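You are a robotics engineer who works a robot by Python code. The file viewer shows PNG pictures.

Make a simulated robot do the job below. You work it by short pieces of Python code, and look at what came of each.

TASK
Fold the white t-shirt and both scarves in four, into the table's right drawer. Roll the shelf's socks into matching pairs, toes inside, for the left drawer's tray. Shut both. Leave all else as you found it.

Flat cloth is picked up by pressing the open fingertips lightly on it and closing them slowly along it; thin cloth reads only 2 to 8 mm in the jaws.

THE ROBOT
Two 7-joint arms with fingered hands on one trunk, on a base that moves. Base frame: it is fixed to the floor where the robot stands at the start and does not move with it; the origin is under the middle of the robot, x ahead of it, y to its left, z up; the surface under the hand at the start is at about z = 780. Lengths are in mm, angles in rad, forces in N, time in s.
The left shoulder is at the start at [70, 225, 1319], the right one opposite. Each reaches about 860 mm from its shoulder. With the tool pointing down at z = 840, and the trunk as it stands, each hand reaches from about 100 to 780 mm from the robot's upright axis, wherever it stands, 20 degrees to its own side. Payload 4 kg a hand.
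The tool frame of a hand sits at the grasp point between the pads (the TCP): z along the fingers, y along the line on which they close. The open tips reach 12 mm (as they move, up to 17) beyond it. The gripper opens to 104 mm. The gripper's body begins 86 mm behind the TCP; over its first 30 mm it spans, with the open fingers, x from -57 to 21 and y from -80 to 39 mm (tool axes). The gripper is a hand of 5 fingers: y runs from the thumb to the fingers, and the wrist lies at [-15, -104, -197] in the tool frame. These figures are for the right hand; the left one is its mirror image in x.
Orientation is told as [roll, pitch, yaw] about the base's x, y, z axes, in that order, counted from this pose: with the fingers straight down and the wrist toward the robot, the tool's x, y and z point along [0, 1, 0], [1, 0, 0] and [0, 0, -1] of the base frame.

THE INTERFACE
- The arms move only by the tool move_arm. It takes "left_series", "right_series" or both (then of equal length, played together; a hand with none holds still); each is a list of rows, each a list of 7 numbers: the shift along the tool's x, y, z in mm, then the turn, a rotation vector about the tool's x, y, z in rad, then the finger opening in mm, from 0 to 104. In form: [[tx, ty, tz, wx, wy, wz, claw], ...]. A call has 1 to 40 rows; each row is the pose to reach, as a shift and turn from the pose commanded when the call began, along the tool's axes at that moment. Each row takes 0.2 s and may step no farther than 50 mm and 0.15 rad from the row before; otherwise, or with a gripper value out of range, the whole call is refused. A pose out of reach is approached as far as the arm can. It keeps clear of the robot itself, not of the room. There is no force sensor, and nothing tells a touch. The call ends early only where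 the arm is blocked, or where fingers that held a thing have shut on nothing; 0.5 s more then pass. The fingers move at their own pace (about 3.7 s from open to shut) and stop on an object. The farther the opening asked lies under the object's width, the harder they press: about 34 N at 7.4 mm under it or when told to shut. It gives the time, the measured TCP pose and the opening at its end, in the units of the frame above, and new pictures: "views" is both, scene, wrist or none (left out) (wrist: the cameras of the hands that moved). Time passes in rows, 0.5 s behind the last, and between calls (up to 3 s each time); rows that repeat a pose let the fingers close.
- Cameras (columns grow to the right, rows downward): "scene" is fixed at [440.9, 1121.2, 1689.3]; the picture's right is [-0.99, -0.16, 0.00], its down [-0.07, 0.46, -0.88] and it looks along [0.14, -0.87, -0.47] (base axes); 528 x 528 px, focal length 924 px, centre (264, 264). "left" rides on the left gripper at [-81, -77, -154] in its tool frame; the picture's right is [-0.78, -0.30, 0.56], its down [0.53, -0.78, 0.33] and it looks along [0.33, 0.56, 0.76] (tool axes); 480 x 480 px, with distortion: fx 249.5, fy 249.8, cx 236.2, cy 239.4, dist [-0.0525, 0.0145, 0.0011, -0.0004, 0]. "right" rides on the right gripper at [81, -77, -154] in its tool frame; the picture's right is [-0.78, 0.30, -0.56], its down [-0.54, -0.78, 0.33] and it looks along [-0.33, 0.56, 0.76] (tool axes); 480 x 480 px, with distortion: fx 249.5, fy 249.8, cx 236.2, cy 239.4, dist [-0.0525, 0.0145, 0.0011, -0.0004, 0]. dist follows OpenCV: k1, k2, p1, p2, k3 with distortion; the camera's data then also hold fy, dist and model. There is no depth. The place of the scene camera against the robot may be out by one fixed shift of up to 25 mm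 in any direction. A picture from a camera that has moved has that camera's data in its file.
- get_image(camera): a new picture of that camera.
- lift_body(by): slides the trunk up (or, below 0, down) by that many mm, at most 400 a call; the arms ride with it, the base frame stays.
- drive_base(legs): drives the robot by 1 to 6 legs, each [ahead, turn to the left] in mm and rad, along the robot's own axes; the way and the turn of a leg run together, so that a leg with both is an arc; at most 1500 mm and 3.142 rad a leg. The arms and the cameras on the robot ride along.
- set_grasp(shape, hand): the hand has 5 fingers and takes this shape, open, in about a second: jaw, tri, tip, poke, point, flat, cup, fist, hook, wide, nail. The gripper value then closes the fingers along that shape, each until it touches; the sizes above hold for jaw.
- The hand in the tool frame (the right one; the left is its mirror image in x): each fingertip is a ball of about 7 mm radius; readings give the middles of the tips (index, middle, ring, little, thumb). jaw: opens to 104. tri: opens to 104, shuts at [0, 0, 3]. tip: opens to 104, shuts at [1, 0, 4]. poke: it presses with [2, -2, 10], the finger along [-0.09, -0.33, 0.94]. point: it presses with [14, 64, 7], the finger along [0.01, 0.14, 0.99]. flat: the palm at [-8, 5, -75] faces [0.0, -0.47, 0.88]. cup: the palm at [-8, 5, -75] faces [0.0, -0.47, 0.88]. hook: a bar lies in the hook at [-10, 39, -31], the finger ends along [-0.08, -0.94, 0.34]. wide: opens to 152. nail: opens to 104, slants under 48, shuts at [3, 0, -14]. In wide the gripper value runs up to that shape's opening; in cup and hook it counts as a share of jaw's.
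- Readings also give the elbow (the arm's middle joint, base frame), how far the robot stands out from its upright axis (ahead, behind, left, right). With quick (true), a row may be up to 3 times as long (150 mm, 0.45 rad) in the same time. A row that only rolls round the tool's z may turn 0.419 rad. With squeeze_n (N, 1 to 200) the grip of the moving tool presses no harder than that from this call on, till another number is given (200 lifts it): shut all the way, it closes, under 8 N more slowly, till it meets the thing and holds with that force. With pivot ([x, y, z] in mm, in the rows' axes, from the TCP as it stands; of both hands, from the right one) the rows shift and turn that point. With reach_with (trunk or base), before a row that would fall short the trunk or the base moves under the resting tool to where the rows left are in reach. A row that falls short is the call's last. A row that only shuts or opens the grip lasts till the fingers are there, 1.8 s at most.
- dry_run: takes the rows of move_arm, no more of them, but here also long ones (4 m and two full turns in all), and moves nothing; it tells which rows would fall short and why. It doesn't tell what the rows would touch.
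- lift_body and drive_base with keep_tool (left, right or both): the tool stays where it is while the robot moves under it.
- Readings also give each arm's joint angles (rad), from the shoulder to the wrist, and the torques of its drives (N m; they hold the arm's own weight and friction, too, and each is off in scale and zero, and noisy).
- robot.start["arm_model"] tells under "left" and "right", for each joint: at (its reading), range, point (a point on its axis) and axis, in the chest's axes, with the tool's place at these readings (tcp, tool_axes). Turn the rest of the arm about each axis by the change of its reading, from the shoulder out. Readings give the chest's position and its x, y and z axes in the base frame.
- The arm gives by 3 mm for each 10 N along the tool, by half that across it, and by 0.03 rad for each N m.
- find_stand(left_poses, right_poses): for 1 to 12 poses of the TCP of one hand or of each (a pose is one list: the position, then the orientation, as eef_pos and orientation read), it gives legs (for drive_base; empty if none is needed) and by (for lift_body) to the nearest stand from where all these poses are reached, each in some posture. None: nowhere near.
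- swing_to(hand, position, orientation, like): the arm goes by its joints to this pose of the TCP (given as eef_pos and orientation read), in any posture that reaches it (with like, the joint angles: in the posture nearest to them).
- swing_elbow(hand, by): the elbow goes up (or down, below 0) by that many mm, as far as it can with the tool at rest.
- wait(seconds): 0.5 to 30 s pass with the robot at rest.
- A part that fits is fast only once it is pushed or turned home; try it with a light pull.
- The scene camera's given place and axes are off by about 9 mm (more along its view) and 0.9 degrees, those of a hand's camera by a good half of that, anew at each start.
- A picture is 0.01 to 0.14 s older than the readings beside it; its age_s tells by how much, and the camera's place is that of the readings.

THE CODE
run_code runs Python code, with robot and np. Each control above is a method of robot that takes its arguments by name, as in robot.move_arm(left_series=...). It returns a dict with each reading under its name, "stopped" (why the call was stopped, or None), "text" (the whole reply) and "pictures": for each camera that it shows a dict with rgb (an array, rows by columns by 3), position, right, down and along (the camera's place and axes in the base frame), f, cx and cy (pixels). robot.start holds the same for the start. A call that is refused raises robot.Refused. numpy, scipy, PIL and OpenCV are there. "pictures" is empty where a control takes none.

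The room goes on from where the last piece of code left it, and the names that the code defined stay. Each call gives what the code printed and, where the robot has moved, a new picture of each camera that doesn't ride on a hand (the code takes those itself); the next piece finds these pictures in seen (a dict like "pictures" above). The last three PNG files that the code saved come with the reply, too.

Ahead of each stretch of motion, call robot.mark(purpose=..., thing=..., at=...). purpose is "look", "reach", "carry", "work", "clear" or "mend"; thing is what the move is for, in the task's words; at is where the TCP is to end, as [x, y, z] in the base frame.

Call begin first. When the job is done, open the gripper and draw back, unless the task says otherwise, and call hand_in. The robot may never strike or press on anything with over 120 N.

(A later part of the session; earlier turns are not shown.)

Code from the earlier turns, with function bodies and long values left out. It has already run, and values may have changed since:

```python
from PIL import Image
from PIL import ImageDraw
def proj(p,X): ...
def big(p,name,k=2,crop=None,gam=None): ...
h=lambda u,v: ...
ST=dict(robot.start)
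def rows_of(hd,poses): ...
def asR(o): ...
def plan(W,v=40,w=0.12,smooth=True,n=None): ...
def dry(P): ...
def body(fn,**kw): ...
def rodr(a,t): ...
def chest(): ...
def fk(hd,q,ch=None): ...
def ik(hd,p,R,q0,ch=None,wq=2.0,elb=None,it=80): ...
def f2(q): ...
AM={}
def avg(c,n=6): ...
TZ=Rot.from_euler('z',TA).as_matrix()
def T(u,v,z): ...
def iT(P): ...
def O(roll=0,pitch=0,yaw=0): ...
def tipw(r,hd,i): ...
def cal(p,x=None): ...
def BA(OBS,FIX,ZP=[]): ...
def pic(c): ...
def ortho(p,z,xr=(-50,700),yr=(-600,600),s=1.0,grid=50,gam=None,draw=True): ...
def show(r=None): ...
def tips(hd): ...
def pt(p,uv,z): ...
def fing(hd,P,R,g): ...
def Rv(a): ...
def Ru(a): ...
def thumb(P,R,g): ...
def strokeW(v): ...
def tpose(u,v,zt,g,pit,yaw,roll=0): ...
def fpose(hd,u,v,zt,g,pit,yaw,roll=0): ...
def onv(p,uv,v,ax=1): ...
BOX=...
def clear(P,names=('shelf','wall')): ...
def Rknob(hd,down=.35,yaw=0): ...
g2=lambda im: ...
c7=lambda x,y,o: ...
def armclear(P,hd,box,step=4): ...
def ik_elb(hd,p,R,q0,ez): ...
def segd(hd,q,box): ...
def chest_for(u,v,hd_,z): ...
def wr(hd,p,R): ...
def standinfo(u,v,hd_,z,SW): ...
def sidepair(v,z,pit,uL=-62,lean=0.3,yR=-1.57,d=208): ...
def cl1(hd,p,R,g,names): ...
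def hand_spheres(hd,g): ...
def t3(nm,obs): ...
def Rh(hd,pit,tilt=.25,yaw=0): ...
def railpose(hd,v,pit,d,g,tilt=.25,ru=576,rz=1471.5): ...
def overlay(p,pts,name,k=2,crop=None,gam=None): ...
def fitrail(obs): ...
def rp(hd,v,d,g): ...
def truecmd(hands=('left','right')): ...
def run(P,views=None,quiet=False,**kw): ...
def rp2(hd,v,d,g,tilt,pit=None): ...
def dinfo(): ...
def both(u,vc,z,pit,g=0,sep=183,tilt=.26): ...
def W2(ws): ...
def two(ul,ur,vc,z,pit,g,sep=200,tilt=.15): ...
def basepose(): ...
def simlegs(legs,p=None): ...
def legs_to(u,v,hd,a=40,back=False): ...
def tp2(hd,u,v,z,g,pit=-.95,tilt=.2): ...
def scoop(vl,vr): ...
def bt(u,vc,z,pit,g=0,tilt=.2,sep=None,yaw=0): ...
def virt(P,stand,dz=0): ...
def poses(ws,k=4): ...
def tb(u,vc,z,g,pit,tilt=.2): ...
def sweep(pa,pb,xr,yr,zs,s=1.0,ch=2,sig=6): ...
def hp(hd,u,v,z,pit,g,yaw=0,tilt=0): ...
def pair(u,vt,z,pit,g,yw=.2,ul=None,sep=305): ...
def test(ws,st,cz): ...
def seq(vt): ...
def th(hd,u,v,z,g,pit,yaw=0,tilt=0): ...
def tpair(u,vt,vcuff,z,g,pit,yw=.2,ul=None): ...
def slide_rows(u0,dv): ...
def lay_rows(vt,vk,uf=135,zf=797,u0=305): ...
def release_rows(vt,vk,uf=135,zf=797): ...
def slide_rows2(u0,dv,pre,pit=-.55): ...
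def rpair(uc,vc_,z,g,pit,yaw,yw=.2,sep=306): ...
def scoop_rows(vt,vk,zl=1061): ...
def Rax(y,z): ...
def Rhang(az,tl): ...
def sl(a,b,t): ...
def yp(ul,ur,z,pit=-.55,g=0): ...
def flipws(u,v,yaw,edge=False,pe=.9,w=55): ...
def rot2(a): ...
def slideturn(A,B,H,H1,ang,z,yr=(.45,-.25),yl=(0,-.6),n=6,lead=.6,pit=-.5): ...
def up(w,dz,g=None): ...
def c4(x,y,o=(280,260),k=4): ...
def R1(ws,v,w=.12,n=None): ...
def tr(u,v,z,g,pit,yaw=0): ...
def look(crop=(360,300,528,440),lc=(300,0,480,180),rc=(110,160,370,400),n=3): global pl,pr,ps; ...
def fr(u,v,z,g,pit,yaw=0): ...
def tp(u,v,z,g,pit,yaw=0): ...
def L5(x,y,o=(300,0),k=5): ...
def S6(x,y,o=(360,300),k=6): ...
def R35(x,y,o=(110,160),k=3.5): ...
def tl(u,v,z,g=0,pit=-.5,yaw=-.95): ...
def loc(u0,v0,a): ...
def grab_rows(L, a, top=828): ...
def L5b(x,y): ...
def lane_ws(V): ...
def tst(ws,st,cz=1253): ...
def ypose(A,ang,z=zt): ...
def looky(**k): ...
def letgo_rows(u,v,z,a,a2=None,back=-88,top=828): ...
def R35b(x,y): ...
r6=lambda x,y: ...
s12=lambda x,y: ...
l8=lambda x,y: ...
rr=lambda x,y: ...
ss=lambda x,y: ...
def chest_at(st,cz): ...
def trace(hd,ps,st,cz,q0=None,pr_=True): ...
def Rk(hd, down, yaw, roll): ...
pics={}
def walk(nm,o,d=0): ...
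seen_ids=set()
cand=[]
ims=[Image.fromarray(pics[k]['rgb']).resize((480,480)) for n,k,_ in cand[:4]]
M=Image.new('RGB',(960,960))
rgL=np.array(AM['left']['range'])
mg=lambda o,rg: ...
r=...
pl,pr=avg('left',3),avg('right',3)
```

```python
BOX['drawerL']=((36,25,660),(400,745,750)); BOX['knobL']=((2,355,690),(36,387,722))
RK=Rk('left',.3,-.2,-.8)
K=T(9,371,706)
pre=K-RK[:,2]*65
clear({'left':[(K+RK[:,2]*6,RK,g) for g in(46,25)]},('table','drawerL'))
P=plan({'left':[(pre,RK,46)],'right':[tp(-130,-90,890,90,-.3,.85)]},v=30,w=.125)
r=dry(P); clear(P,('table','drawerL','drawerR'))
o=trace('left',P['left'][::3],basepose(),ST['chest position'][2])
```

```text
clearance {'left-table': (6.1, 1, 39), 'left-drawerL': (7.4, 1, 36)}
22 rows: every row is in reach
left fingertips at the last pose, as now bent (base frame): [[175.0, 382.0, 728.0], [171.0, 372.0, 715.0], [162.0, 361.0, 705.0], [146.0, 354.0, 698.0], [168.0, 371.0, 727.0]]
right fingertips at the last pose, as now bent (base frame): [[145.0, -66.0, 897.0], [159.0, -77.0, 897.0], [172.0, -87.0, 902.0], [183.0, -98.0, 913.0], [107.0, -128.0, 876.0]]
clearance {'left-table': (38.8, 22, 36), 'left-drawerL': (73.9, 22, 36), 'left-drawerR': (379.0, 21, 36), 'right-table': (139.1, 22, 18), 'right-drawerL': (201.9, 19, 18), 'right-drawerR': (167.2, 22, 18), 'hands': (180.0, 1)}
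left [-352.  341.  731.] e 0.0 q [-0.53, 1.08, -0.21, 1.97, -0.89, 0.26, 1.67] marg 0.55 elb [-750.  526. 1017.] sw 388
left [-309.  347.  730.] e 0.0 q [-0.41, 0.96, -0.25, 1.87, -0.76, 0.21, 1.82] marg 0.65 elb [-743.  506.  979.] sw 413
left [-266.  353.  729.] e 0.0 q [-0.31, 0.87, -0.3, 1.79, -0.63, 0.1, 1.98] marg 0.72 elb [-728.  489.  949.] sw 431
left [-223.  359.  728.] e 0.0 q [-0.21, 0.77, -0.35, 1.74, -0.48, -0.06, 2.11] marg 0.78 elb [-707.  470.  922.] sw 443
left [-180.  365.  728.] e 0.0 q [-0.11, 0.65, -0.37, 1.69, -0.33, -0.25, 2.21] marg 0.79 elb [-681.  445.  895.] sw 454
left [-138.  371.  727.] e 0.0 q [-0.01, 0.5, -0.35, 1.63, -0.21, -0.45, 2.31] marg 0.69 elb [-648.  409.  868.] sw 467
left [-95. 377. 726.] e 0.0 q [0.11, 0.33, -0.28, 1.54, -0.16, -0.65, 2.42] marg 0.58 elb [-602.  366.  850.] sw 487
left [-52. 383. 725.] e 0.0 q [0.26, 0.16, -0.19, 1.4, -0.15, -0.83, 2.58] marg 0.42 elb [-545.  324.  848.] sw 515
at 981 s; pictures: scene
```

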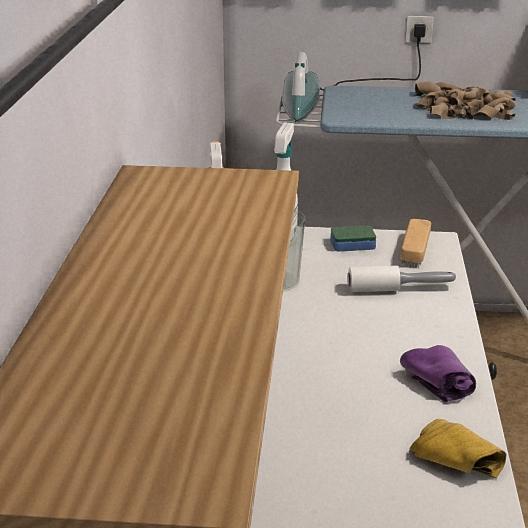

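```python
robot.mark(purpose='reach',thing='left drawer',at=[float(x) for x in P['left'][-1][0]])
r=run(P)
pl,pr=avg('left',3),avg('right',3)
def marked(p,name,pts,k=2,crop=None,gam=None):
    big(p,name,k,crop=crop,gam=gam); I=Image.open(name); D=ImageDraw.Draw(I); o=crop[:2] if crop else (0,0)
    for X in pts:
        a=proj(cal(p),np.array(T(*X))); x,y=(a[0]-o[0]+.5)*k,(a[1]-o[1]+.5)*k
        D.line([(x-5,y),(x+5,y)],fill=(255,0,0)); D.line([(x,y-5),(x,y+5)],fill=(255,0,0))
    I.save(name)
marked(pl,'l.png',[(9,371,706)]); marked(pr,'r.png',[(9,371,706),(-22,-392,707)])
```

```text
left uvz [-51.6 383.3 726.8] cmd [-51.9 383.3 725.2] rpy [-1.16, 0.76, 1.66] open 44.6 elbow [-548.6  342.6  841. ] q [0.26, 0.17, -0.19, 1.4, -0.14, -0.82, 2.58]
right uvz [-129.4  -90.   889.6] cmd [-130.  -90.  890.] rpy [-0.0, -0.3, 0.85] open 87.8 elbow [-415.7 -441.7 1030. ] q [0.54, 1.14, -0.71, 2.12, 1.04, -0.74, 0.18]
t 986.0 base uv [-668.2   39.4] hd 0.182 chest z 1153.2 out [690.0, 270.0, 320.0, 620.0]
at 986 s; pictures: scene, l.png, r.png
```

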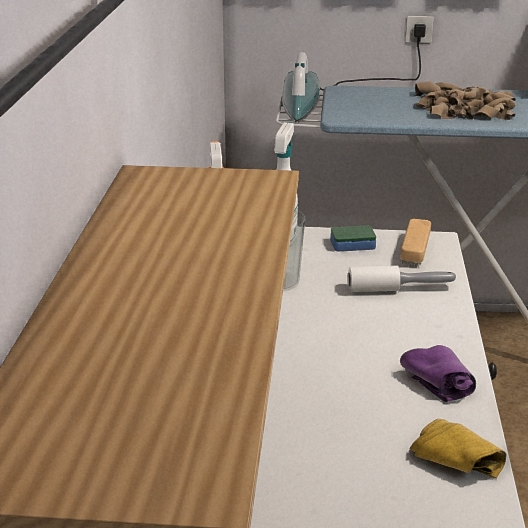

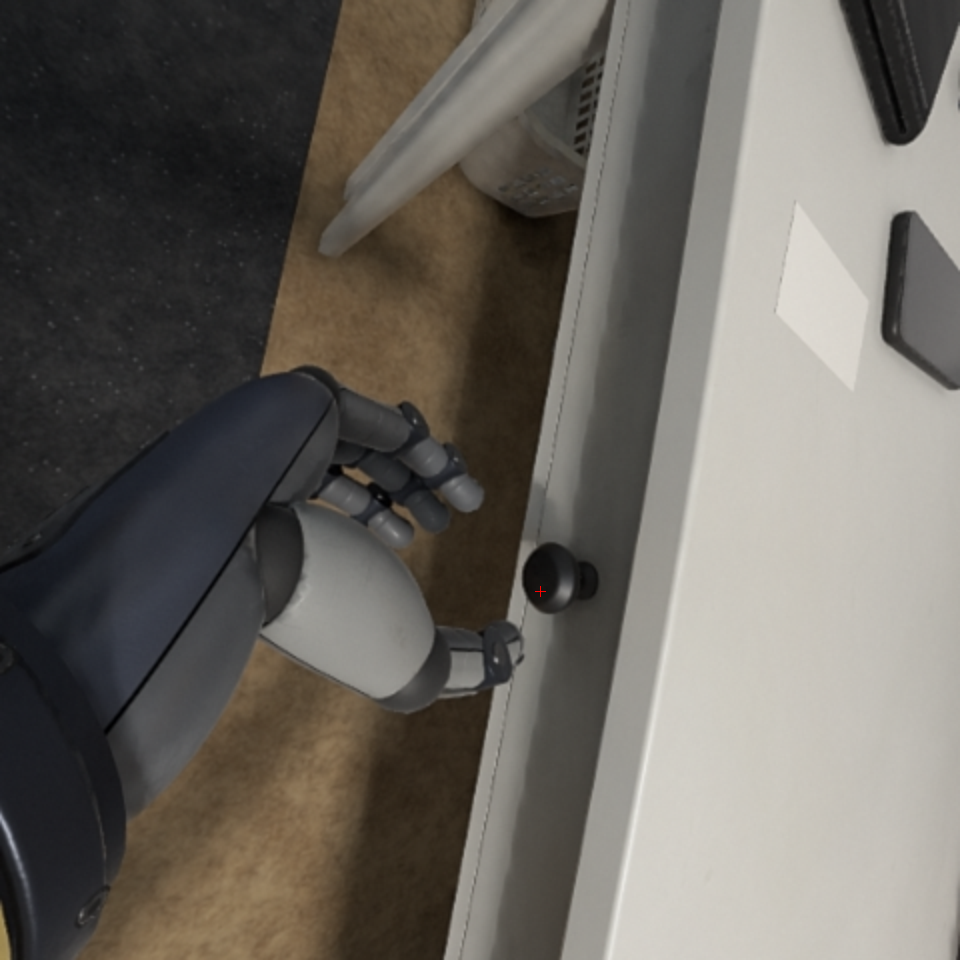

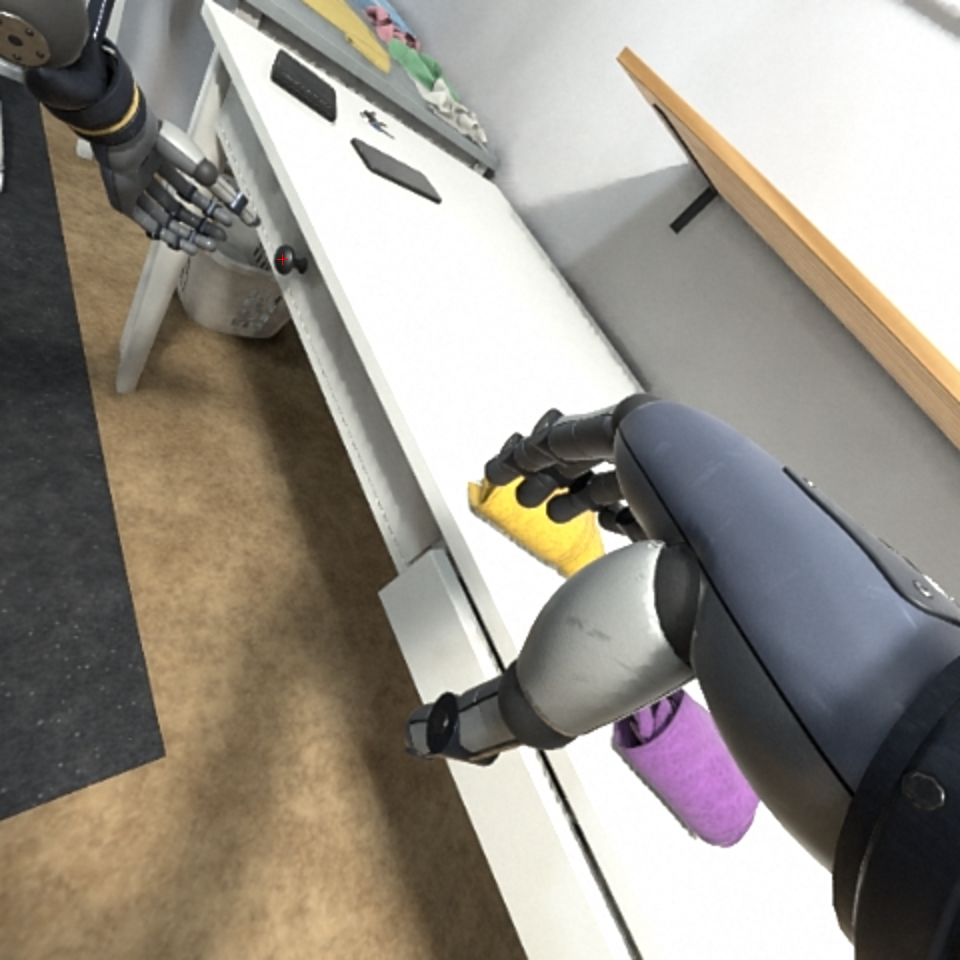

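```python
k=t3('knob head',[(pl,(551,578)),(pr,(285,260))])
t3('knob foot',[(pl,(587,580)),(pr,(302,266))])
marked(pl,'l.png',[tuple(k)],8,crop=(230,255,330,325),gam=lambda a:(255*(a/255.)**.6).astype(np.uint8))
marked(pr,'r.png',[tuple(k)],12,crop=(115,105,175,155),gam=lambda a:(255*(a/255.)**.6).astype(np.uint8))
```

```text
knob head [ 16.2 377.4 702.9] [0.8, 0.8]
knob foot [ 39.5 378.1 702.9] [2.5, 2.5]
at 986 s; pictures: l.png, r.png
```

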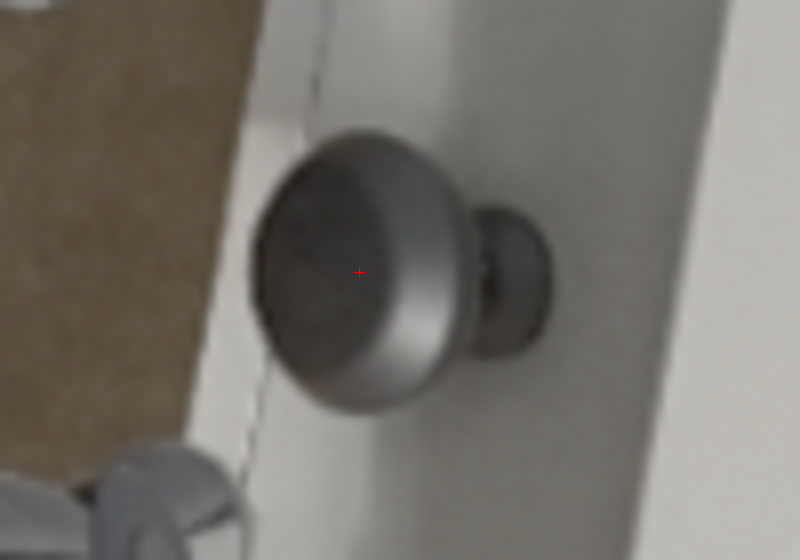

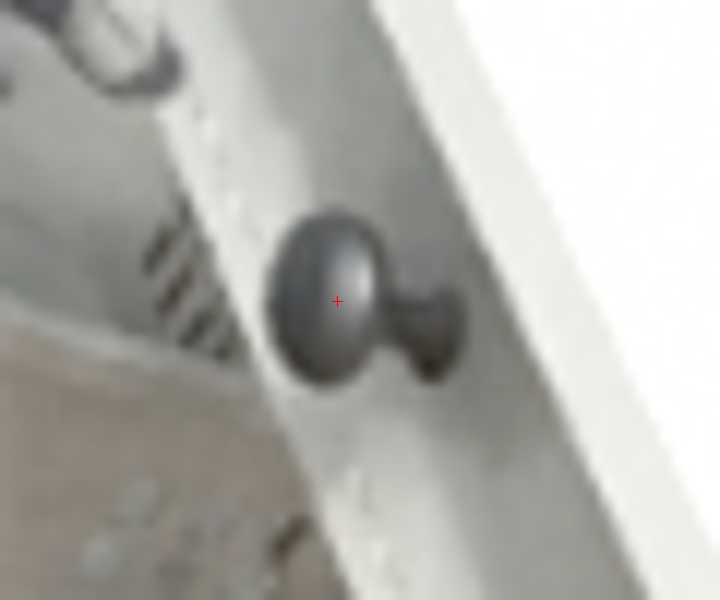

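```python
K=T(13.5,376.5,703)
G=K+RK[:,2]*6-RK[:,0]*2
P=plan({'left':[(G-RK[:,2]*20,RK,48),(G,RK,46),(G,RK,10),(G,RK,10)]},v=[18,10,10,10],n=[0,2,2,3])
r=dry(P); clear(P,('table','drawerL'))
if 'short' not in r['text']:
    robot.mark(purpose='reach',thing='left drawer',at=[float(x) for x in G])
    r=run(P,squeeze_n=30)
    pl,pr=avg('left',3),avg('right',3)
    gm=lambda a:(255*(a/255.)**.6).astype(np.uint8)
    big(pl,'l.png',5,crop=(160,200,320,360),gam=gm); big(pr,'r.png',8,crop=(80,70,180,170),gam=gm)
    print(tips('left'))
```

```text
11 rows: every row is in reach
left fingertips at the last pose, as now bent (base frame): [[244.0, 400.0, 687.0], [239.0, 389.0, 675.0], [231.0, 379.0, 664.0], [215.0, 371.0, 658.0], [249.0, 354.0, 725.0]]
clearance {'left-table': (6.3, 5, 40), 'left-drawerL': (2.5, 6, 36)}
left uvz [ 23.4 373.4 705.2] cmd [ 19.8 376.7 702.6] rpy [-1.16, 0.76, 1.66] open 22.2 elbow [-468.9  322.5  872. ] q [0.5, 0.06, -0.19, 0.97, -0.23, -0.65, 2.62]
right uvz [-129.3  -90.3  888.9] cmd [-130.  -90.  890.] rpy [0.0, -0.3, 0.85] open 87.8 elbow [-416.7 -441.6 1030. ] q [0.54, 1.14, -0.71, 2.13, 1.03, -0.74, 0.18]
t 989.7 base uv [-668.2   39.4] hd 0.182 chest z 1153.1 out [760.0, 270.0, 310.0, 620.0]
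[[ 26.7 389.2 696. ]
 [ 22.1 376.6 684.1]
 [ 13.2 364.  676.9]
 [ -2.7 359.3 669.8]
 [ 25.8 363.1 715.3]]
at 990 s; pictures: scene, l.png, r.png
```

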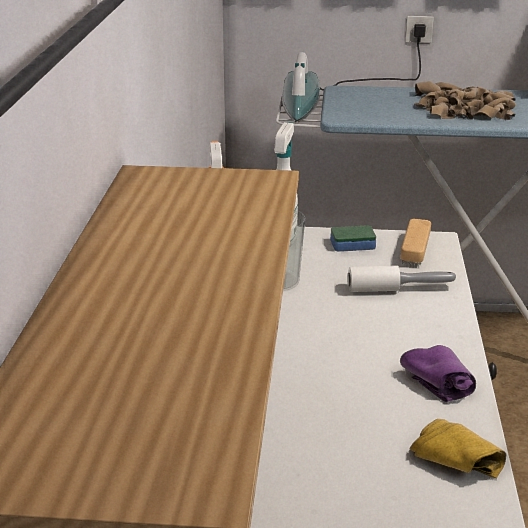

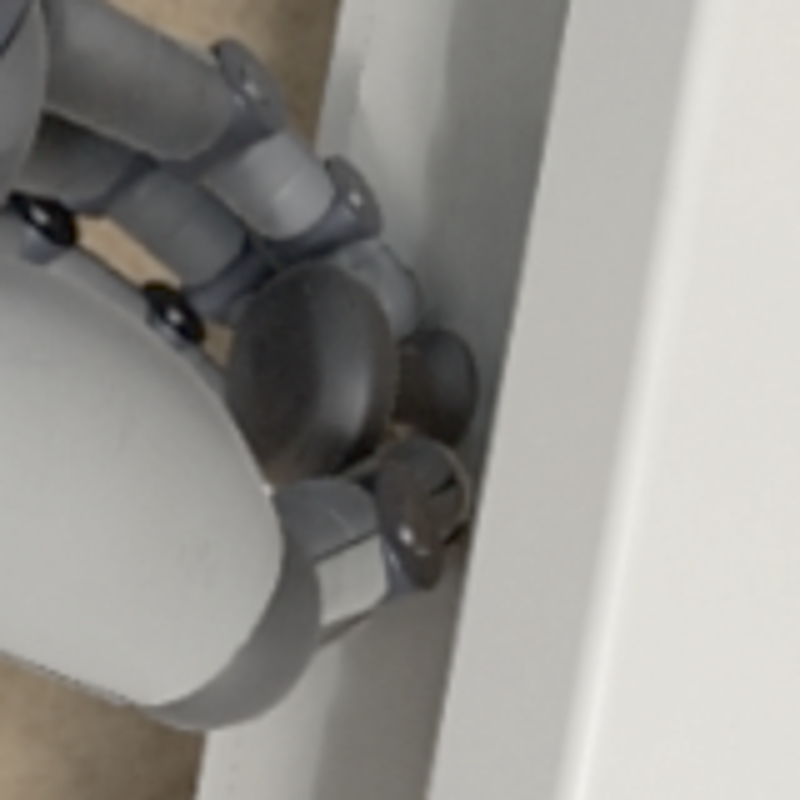

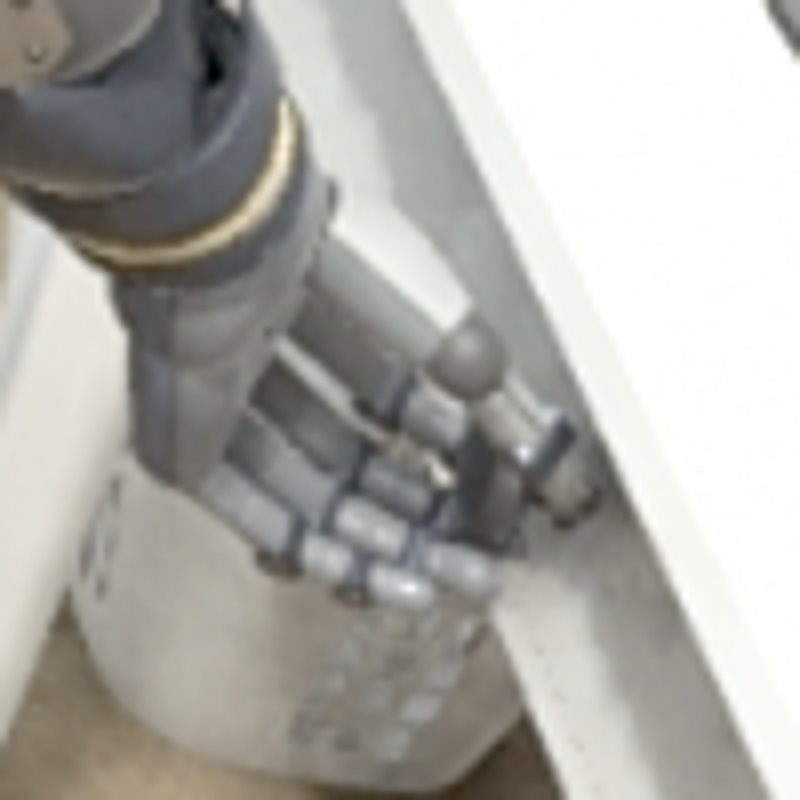

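```python
du=TZ@np.array([1,0,0.]); G2=T(19.8,375,703.3)
P=plan({'left':[(G2-du*15,RK,10),(G2-du*60,RK,10),(G2-du*300,RK,10),(G2-du*340,RK,10)]},v=[7,15,22,12])
r=dry(P)
if 'short' not in r['text']:
    robot.mark(purpose='work',thing='left drawer',at=[float(x) for x in P['left'][-1][0]])
    r=run(P)
    pl,pr=avg('left',3),avg('right',3); big(pl,'l.png',2); big(pr,'r.png',2)
```

```text
20 rows: every row is in reach
left fingertips at the last pose, as now bent (base frame): [[-94.0, 365.0, 694.0], [-98.0, 353.0, 682.0], [-106.0, 340.0, 674.0], [-122.0, 333.0, 667.0], [-94.0, 339.0, 714.0]]
left uvz [-318.   371.4  704.8] cmd [-320.2  375.   703.3] rpy [-1.16, 0.76, 1.66] open 21.7 elbow [-810.   320.4  872. ] q [-0.58, 0.24, -0.02, 2.04, -0.2, -0.64, 2.63]
right uvz [-130.3  -90.8  889.4] cmd [-130.  -90.  890.] rpy [0.0, -0.3, 0.85] open 87.8 elbow [-416.7 -441.6 1030. ] q [0.54, 1.14, -0.71, 2.12, 1.03, -0.74, 0.18]
t 994.1 base uv [-668.2   39.4] hd 0.182 chest z 1153.5 out [580.0, 270.0, 340.0, 620.0]
at 994 s; pictures: scene, l.png, r.png
```

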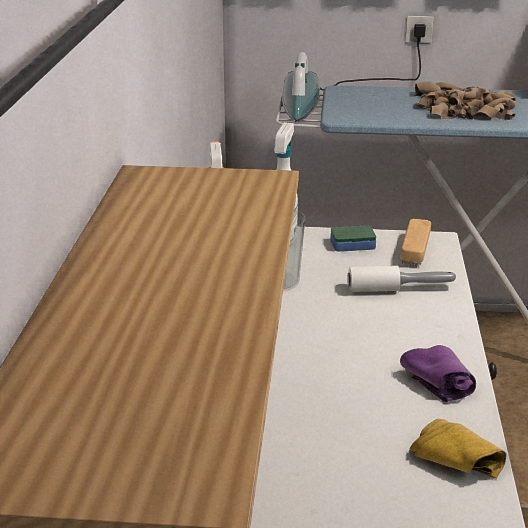

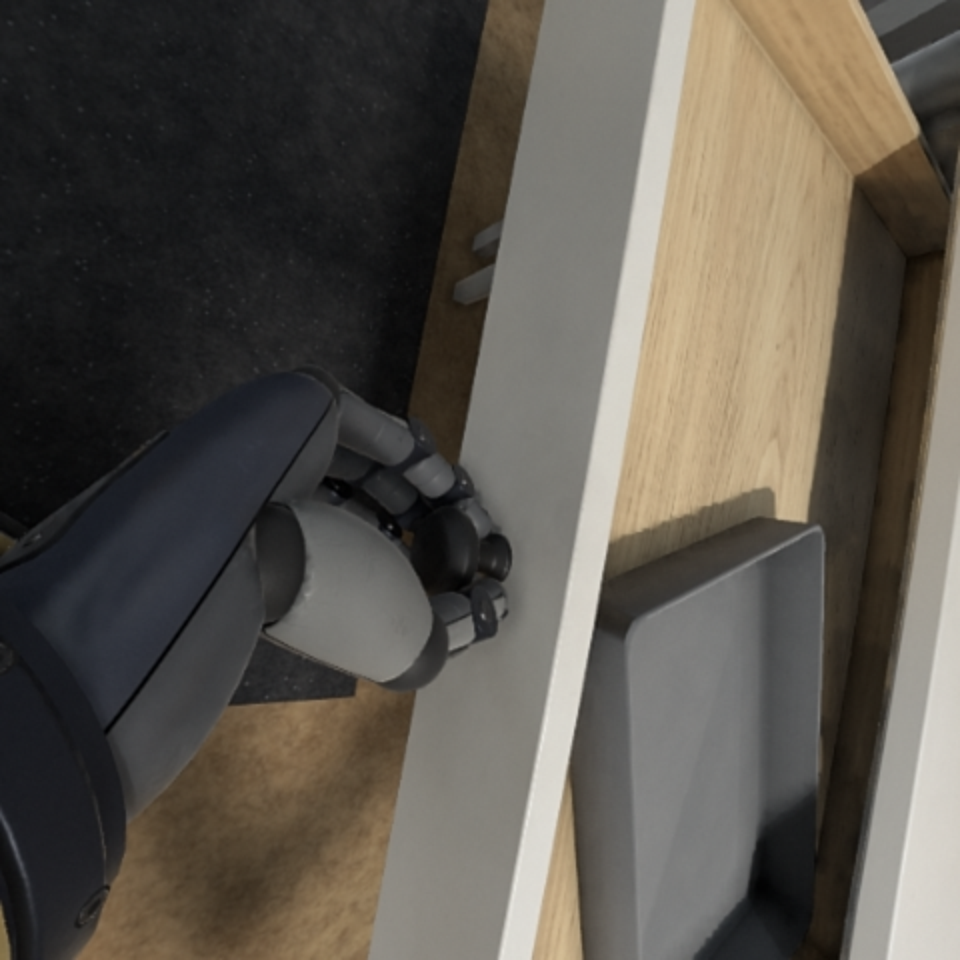

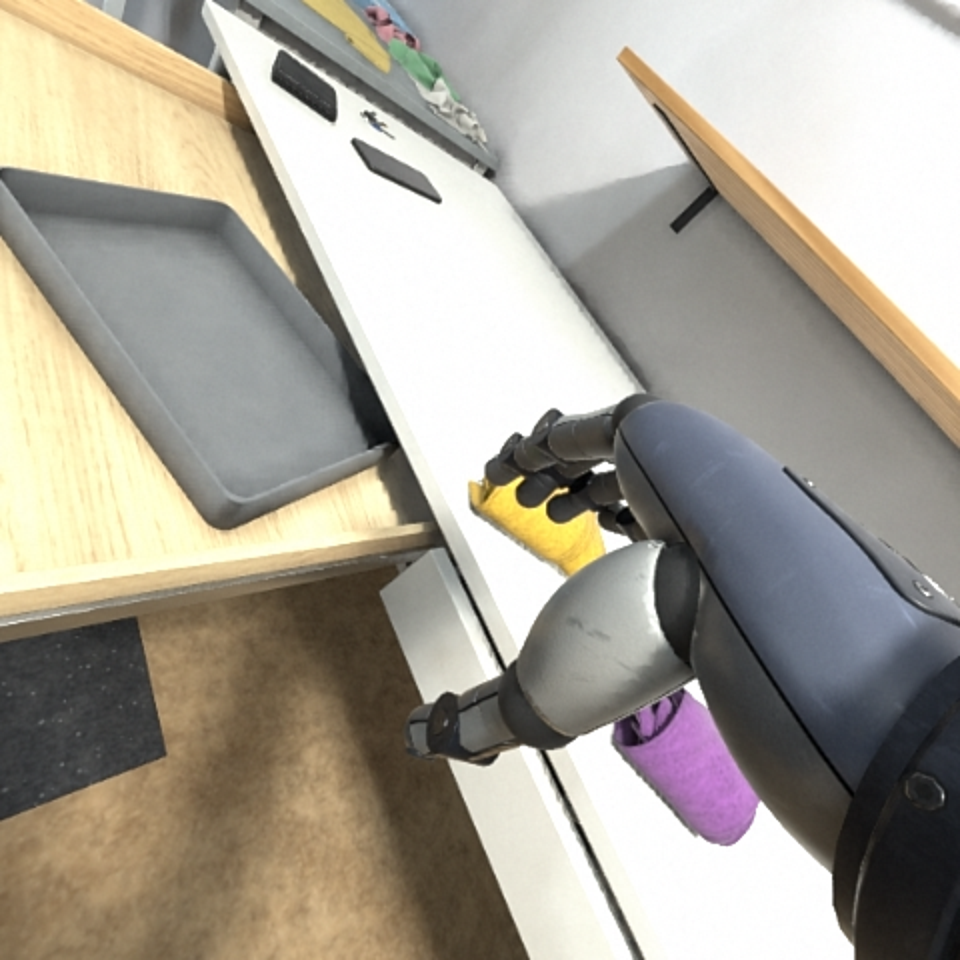

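```python
TL,TR=pl,pr
a=t3('rim FL',[(pl,(629,630)),(pr,(3,174))]); b=t3('rim BL',[(pl,(819,529)),(pr,(225,205))])
zr=(a[2]+b[2])/2
for nm,xy in [('FR',(232,500)),('BR',(395,443)),('FL',(3,174)),('BL',(225,205))]: print(nm,pt(pr,h(*xy),zr).round())
print('floor corner BL',t3('fBL',[(pl,(768,565)),(pr,(212,228))]))
print('side top',pt(pr,h(435,525),730).round(),pt(pr,h(0,578),730).round(), 'front top',pt(pl,h(610,545),750).round(),pt(pl,h(580,545),750).round())
ortho(pr,zr,(-320,120),(-80,480),1.7).save('o.png'); ortho(pl,zr,(-320,120),(-80,480),1.7).save('o2.png')
ps=avg('scene',3); big(ps,'s.png',7,crop=(390,335,520,490),gam=gm)
```

```text
rim FL [-230.9  351.1  717.6] [0.3, 0.3]
rim BL [-49.  419.7 719.4] [0.9, 0.9]
FR [-129.   51.  718.]
BR [ 39. 105. 718.]
FL [-231.  349.  718.]
BL [-49. 419. 718.]
fBL [-64.9 390.9 701.5] [2.7, 2.7]
floor corner BL [-64.9 390.9 701.5]
side top [ 31.   8. 730.] [-250.    9.  730.] front top [-293.  390.  750.] [-307.  388.  750.]
at 994 s; pictures: o.png, o2.png, s.png
```

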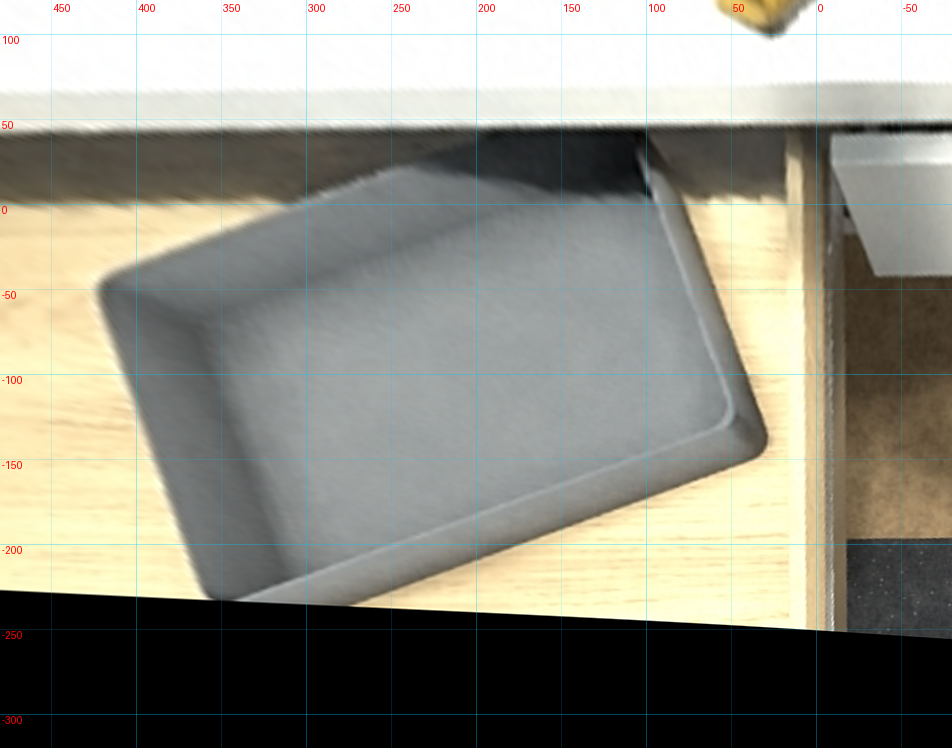

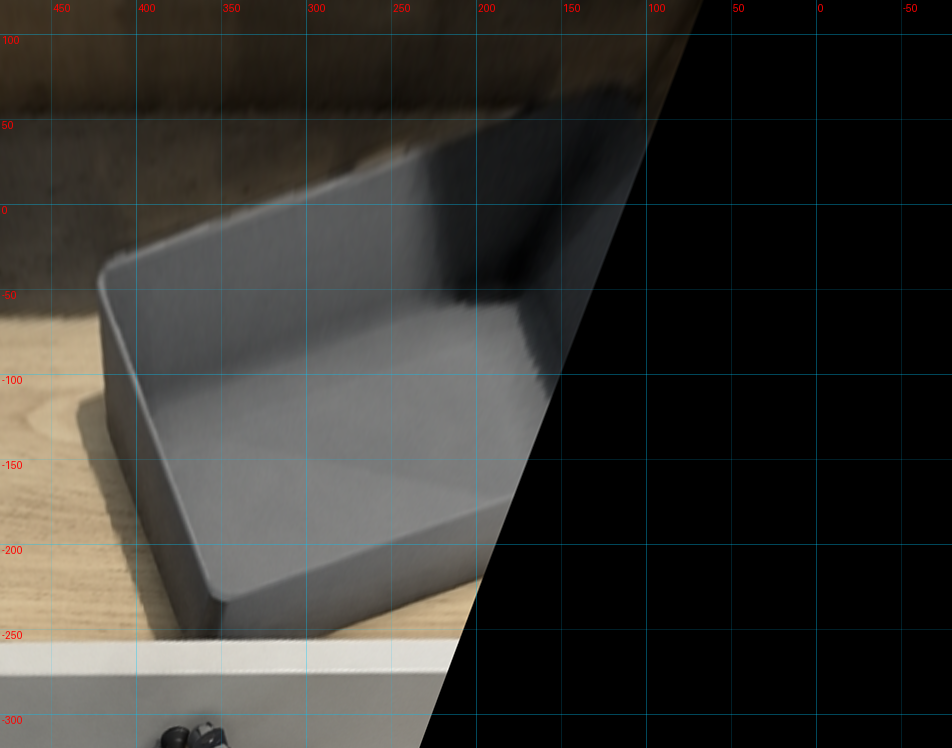

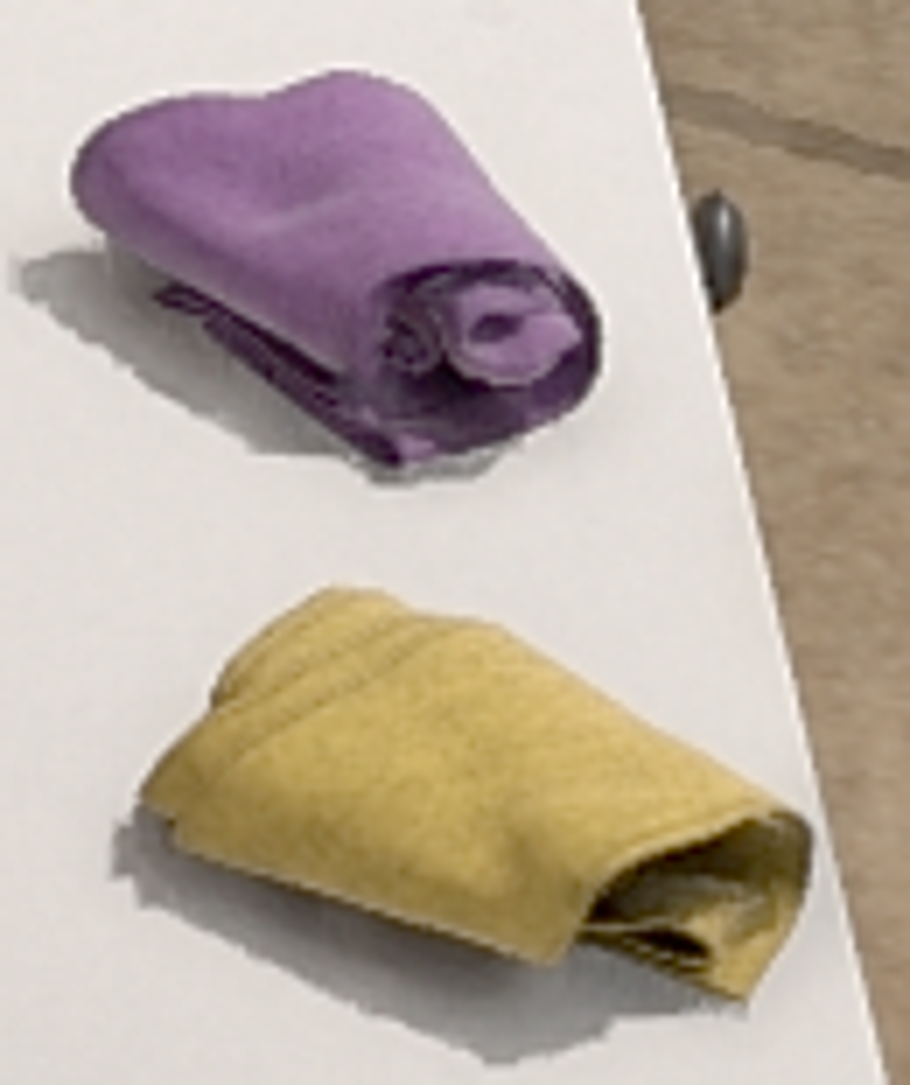

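```python
TRAY=[-83,236,.335]
def TY(s,t): return loc(*TRAY)(s,t)
def trayclear(ps):
    best=1e9; c,s_=np.cos(TRAY[2]),np.sin(TRAY[2])
    for p,R,g in ps:
        S=hand_spheres('right',g); X=iT(S[:,:3]@R.T+p); d=X[:,:2]-TRAY[:2]
        s=np.abs(d@[c,s_]); t=np.abs(d@[-s_,c])
        din=np.abs(np.minimum(100-s,158-t)); dz=np.maximum(0,X[:,2]-719)
        best=min(best,(np.hypot(din,dz)-S[:,3]).min())
    print('tray walls',round(best,1))
st=basepose(); cz=ST['chest position'][2]
for nm,s,t,a in [('A',-10,88,.335),('B',-25,-45,.335)]:
    ws=[tp(*TY(s+25,t),800,25,-.1,a),tp(*TY(s+25,t),730,25,-.1,a),tp(*TY(s,t),690,25,0,a),tp(*TY(s,t),692,90,0,a),tp(*TY(s,t),790,90,-.1,a)]
    PP=poses([{'right':w} for w in ws],3); print(nm); clear(PP,('table',)); trayclear(PP['right'])
    trace('right',ws[1:3],st,cz)
trace('right',[tp(80,-17.5,790,104,0,.85),tp(85,-240,790,104,0,.6)],st,cz);
```

```text
A
clearance {'right-table': (45.8, 4, 31)}
tray walls 23.0
right [-98. 324. 730.] e 0.0 q [0.95, -0.39, -1.3, 0.61, 0.15, -0.96, 1.11] marg 0.01 elb [-339.   -5.  983.] sw 622
right [-121.  316.  690.] e 2.7 q [0.99, -0.39, -1.57, 0.56, 0.45, -0.92, 1.18] marg 0.01 elb [-335.   -4.  990.] sw 626
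B
clearance {'right-table': (16.3, 4, 31)}
tray walls 8.0
right [-68. 194. 730.] e 0.0 q [0.75, 0.01, -1.04, 1.19, 0.06, -1.11, 0.89] marg 0.41 elb [-329. -134.  914.] sw 552
right [-92. 185. 690.] e 0.0 q [0.71, 0.0, -1.05, 1.14, 0.11, -1.11, 0.87] marg 0.40 elb [-339. -133.  905.] sw 559
right [ 80. -18. 790.] e 0.0 q [1.06, 0.34, -0.87, 0.8, 1.13, -0.97, -0.46] marg 0.74 elb [-260. -234. 1002.] sw 604
right [  85. -240.  790.] e 0.0 q [0.95, 0.7, -0.74, 0.89, 1.25, -0.98, -0.52] marg 0.85 elb [-301. -350. 1003.] sw 595
at 994 s; pictures: none, as the robot has not moved
```

```python
for nm,s,t,a in [('A',-15,62,.335),('B',-25,-65,.335),('A',-20,60,.9),('B',-25,-65,.9),('A',-20,65,.6),('B',-25,-65,.6)]:
    L=loc(*TY(s,t),a)
    ws=[tp(*L(22),800,25,-.1,a),tp(*L(22),730,25,-.1,a),tp(*L(0),690,25,0,a),tp(*L(0),692,84,0,a),tp(*L(0),790,84,-.1,a)]
    PP=poses([{'right':w} for w in ws],3); print(nm,a); clear(PP,('table',)); trayclear(PP['right'])
    trace('right',ws[1:3],st,cz)
```

```text
A 0.335
clearance {'right-table': (44.8, 11, 29)}
tray walls 20.3
right [-97. 297. 730.] e 0.0 q [0.86, -0.29, -1.16, 0.82, 0.04, -1.05, 1.04] marg 0.12 elb [-338.  -38.  953.] sw 603
right [-118.  290.  690.] e 0.0 q [0.82, -0.31, -1.16, 0.73, 0.09, -1.02, 1.0] marg 0.09 elb [-348.  -31.  947.] sw 612
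B 0.335
clearance {'right-table': (12.4, 11, 29)}
tray walls 10.2
right [-64. 174. 730.] e 0.0 q [0.73, 0.06, -1.02, 1.25, 0.08, -1.12, 0.87] marg 0.46 elb [-330. -151.  909.] sw 542
right [-85. 166. 690.] e 0.0 q [0.7, 0.05, -1.03, 1.18, 0.13, -1.11, 0.84] marg 0.45 elb [-338. -148.  902.] sw 553
A 0.9
clearance {'right-table': (45.5, 4, 31)}
tray walls 23.4
right [-108.  303.  730.] e 0.0 q [0.87, -0.16, -1.14, 0.9, 0.49, -0.79, 0.31] marg 0.24 elb [-320.  -75.  948.] sw 593
right [-122.  286.  690.] e 0.0 q [0.84, -0.18, -1.16, 0.82, 0.53, -0.81, 0.26] marg 0.22 elb [-327.  -70.  943.] sw 602
B 0.9
clearance {'right-table': (9.2, 4, 31)}
tray walls 18.4
right [-72. 184. 730.] e 0.0 q [0.81, 0.16, -1.07, 1.21, 0.62, -0.84, 0.17] marg 0.56 elb [-308. -181.  927.] sw 549
right [-85. 166. 690.] e 0.0 q [0.79, 0.15, -1.09, 1.14, 0.65, -0.87, 0.15] marg 0.56 elb [-313. -179.  922.] sw 559
A 0.6
clearance {'right-table': (46.3, 4, 31)}
tray walls 17.1
right [-105.  303.  730.] e 0.0 q [0.83, -0.22, -1.12, 0.9, 0.17, -0.92, 0.72] marg 0.18 elb [-335.  -57.  943.] sw 594
right [-123.  291.  690.] e 0.0 q [0.8, -0.24, -1.13, 0.82, 0.22, -0.92, 0.68] marg 0.16 elb [-343.  -52.  937.] sw 603
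B 0.6
clearance {'right-table': (8.3, 4, 31)}
tray walls 12.1
right [-67. 179. 730.] e 0.0 q [0.75, 0.11, -1.02, 1.25, 0.29, -0.97, 0.56] marg 0.52 elb [-323. -168.  913.] sw 541
right [-85. 166. 690.] e 0.0 q [0.72, 0.11, -1.04, 1.19, 0.33, -0.98, 0.54] marg 0.51 elb [-330. -166.  907.] sw 552
at 994 s; pictures: none, as the robot has not moved
```

```python
for g in(104,90,70,50,30,10): print(g,iT(tr(0,0,788,g,0,0)[0]).round(1))
P=R1([tp(40,-35,868,104,-.1,.85),tp(79,-19,832,104,0,.85)],[28,14])
r=dry(P); clear(P,('table','shelf'))
if 'short' not in r['text']:
    robot.mark(purpose='reach',thing='yellow socks',at=[float(x) for x in T(79,-19,790)])
    r=run(P)
    pr,ps=avg('right',3),avg('scene',3); big(pr,'r.png',3,crop=(60,160,380,460)); big(ps,'s.png',6,crop=(370,370,528,510),gam=gm)
    print(tips('right'))
```

```text
104 [ 59.8   0.  791.3]
90 [ 52.8  -0.  791.3]
70 [ 42.8  -0.  791.3]
50 [ 32.8  -0.  791.3]
30 [ 22.8   0.  791.3]
10 [ 12.8   0.  791.3]
11 rows: every row is in reach
right fingertips at the last pose, as now bent (base frame): [[358.0, 33.0, 829.0], [372.0, 22.0, 829.0], [384.0, 13.0, 832.0], [396.0, 2.0, 849.0], [299.0, -55.0, 830.0]]
clearance {'right-table': (40.0, 11, 0), 'right-shelf': (258.3, 10, 35)}
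left uvz [-318.4  371.8  704.9] cmd [-320.2  375.   703.3] rpy [-1.17, 0.76, 1.66] open 21.7 elbow [-809.9  321.4  872. ] q [-0.58, 0.24, -0.02, 2.04, -0.2, -0.64, 2.63]
right uvz [ 78.8 -18.1 832.2] cmd [ 79. -19. 832.] rpy [-0.0, 0.0, 0.85] open 100.3 elbow [-259. -227. 1024.] q [1.11, 0.39, -0.92, 0.9, 1.16, -1.03, -0.37]
t 997.4 base uv [-668.2   39.4] hd 0.182 chest z 1153.4 out [810.0, 270.0, 340.0, 440.0]
[[110.5  25.8 829. ]
 [126.1  19.1 827.7]
 [138.4   9.9 832.1]
 [147.8  -3.5 851.5]
 [ 38.7 -63.6 830.5]]
at 997 s; pictures: scene, r.png, s.png
```

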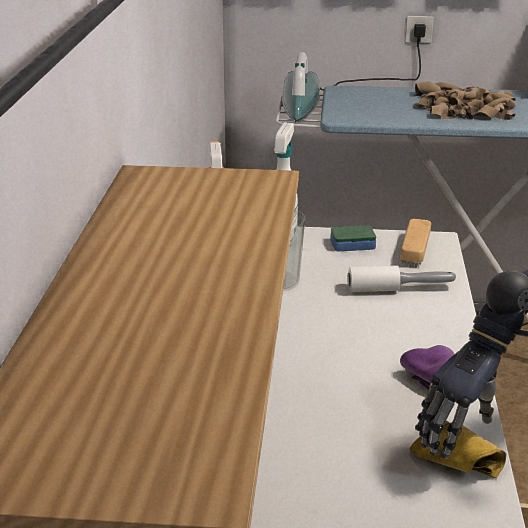

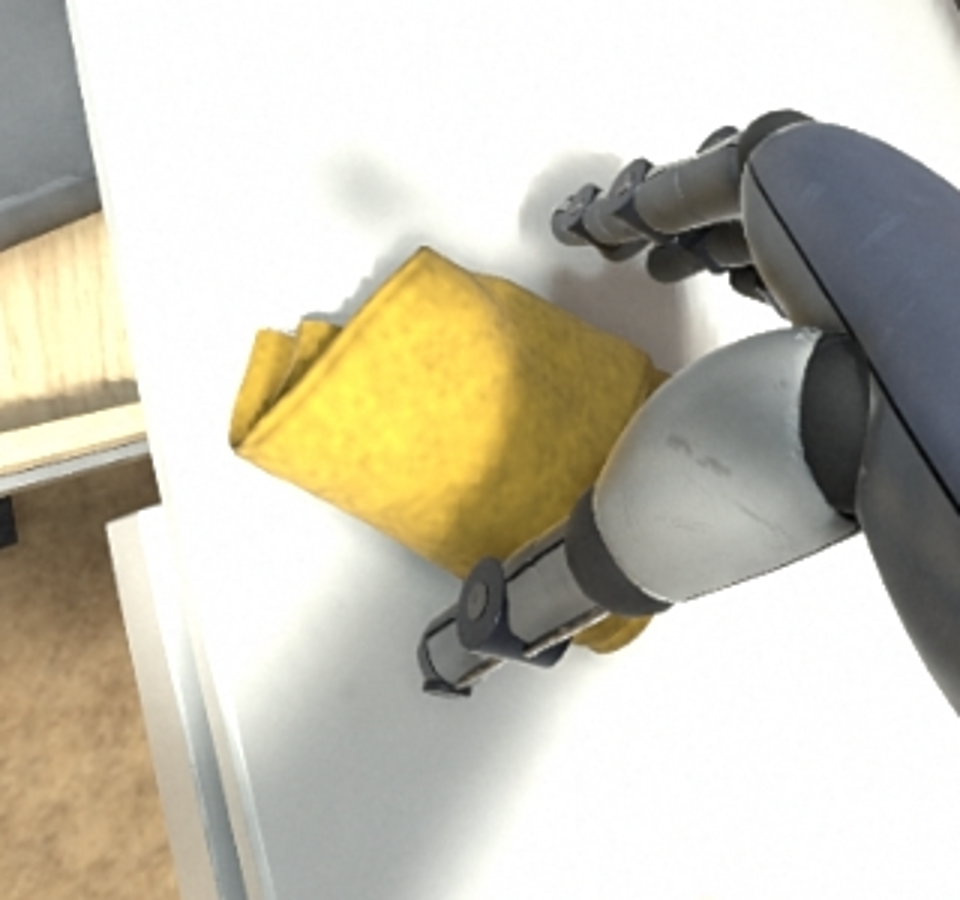

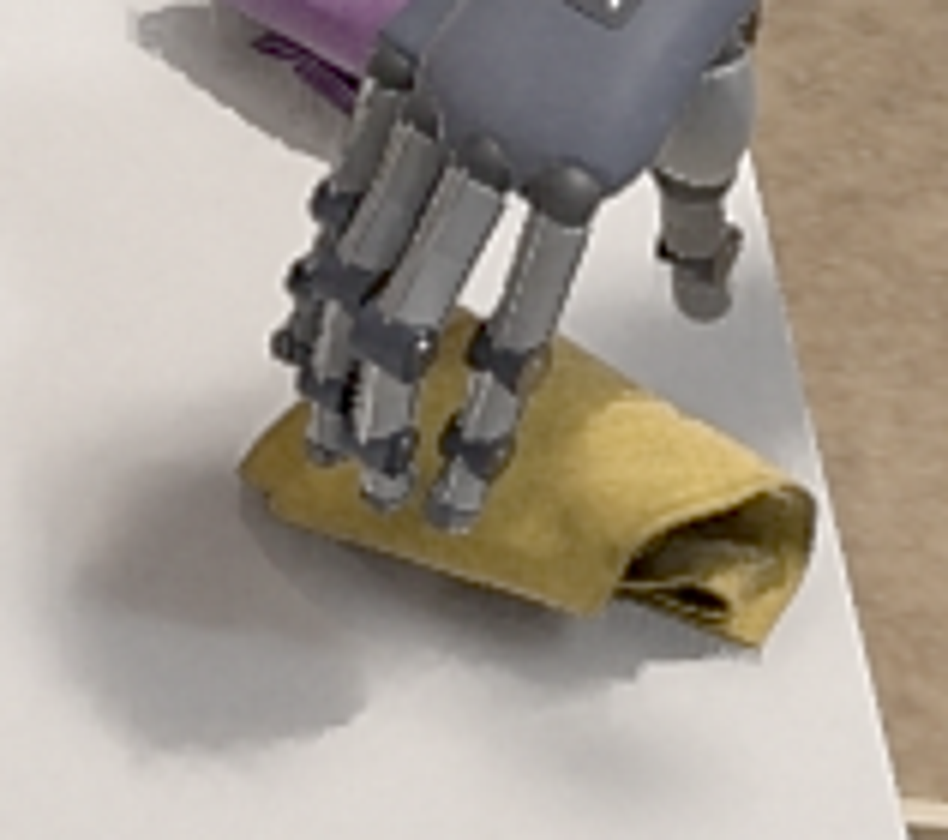

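```python
c=(81,-21)
P=R1([tp(*c,792.5,104,0,.85),tp(*c,796,82,0,.85),tp(*c,797.5,56,0,.85),tp(*c,796.5,32,0,.85),tp(*c,796.5,32,0,.85)],[11,5,5,5,5],n=[0,4,5,5,1])
r=dry(P)
if 'short' not in r['text']:
    r=run(P,squeeze_n=12)
    pr,ps=avg('right',3),avg('scene',3); big(pr,'r.png',4,crop=(100,170,340,400)); big(ps,'s.png',6,crop=(370,370,528,510),gam=gm)
    print(tips('right'))
```

```text
19 rows: every row is in reach
right fingertips at the last pose, as now bent (base frame): [[362.0, 32.0, 793.0], [378.0, 26.0, 793.0], [391.0, 17.0, 797.0], [402.0, 5.0, 816.0], [297.0, -62.0, 795.0]]
left uvz [-318.3  372.2  705.3] cmd [-320.2  375.   703.3] rpy [-1.17, 0.76, 1.65] open 21.7 elbow [-810.   320.4  872. ] q [-0.58, 0.24, -0.02, 2.04, -0.2, -0.64, 2.63]
right uvz [ 81.  -20.7 797.1] cmd [ 81.  -21.  796.5] rpy [-0.0, 0.0, 0.85] open 26.4 elbow [-262.3 -217.7 1012. ] q [1.07, 0.36, -0.91, 0.82, 1.16, -0.97, -0.45]
t 1003.4 base uv [-668.2   39.4] hd 0.182 chest z 1153.4 out [790.0, 270.0, 340.0, 430.0]
[[ 89.6  -0.9 793.5]
 [102.1 -11.5 794.5]
 [112.3 -25.8 796.2]
 [124.8 -35.3 809.1]
 [ 68.9 -32.6 795.3]]
at 1004 s; pictures: scene, r.png, s.png
```

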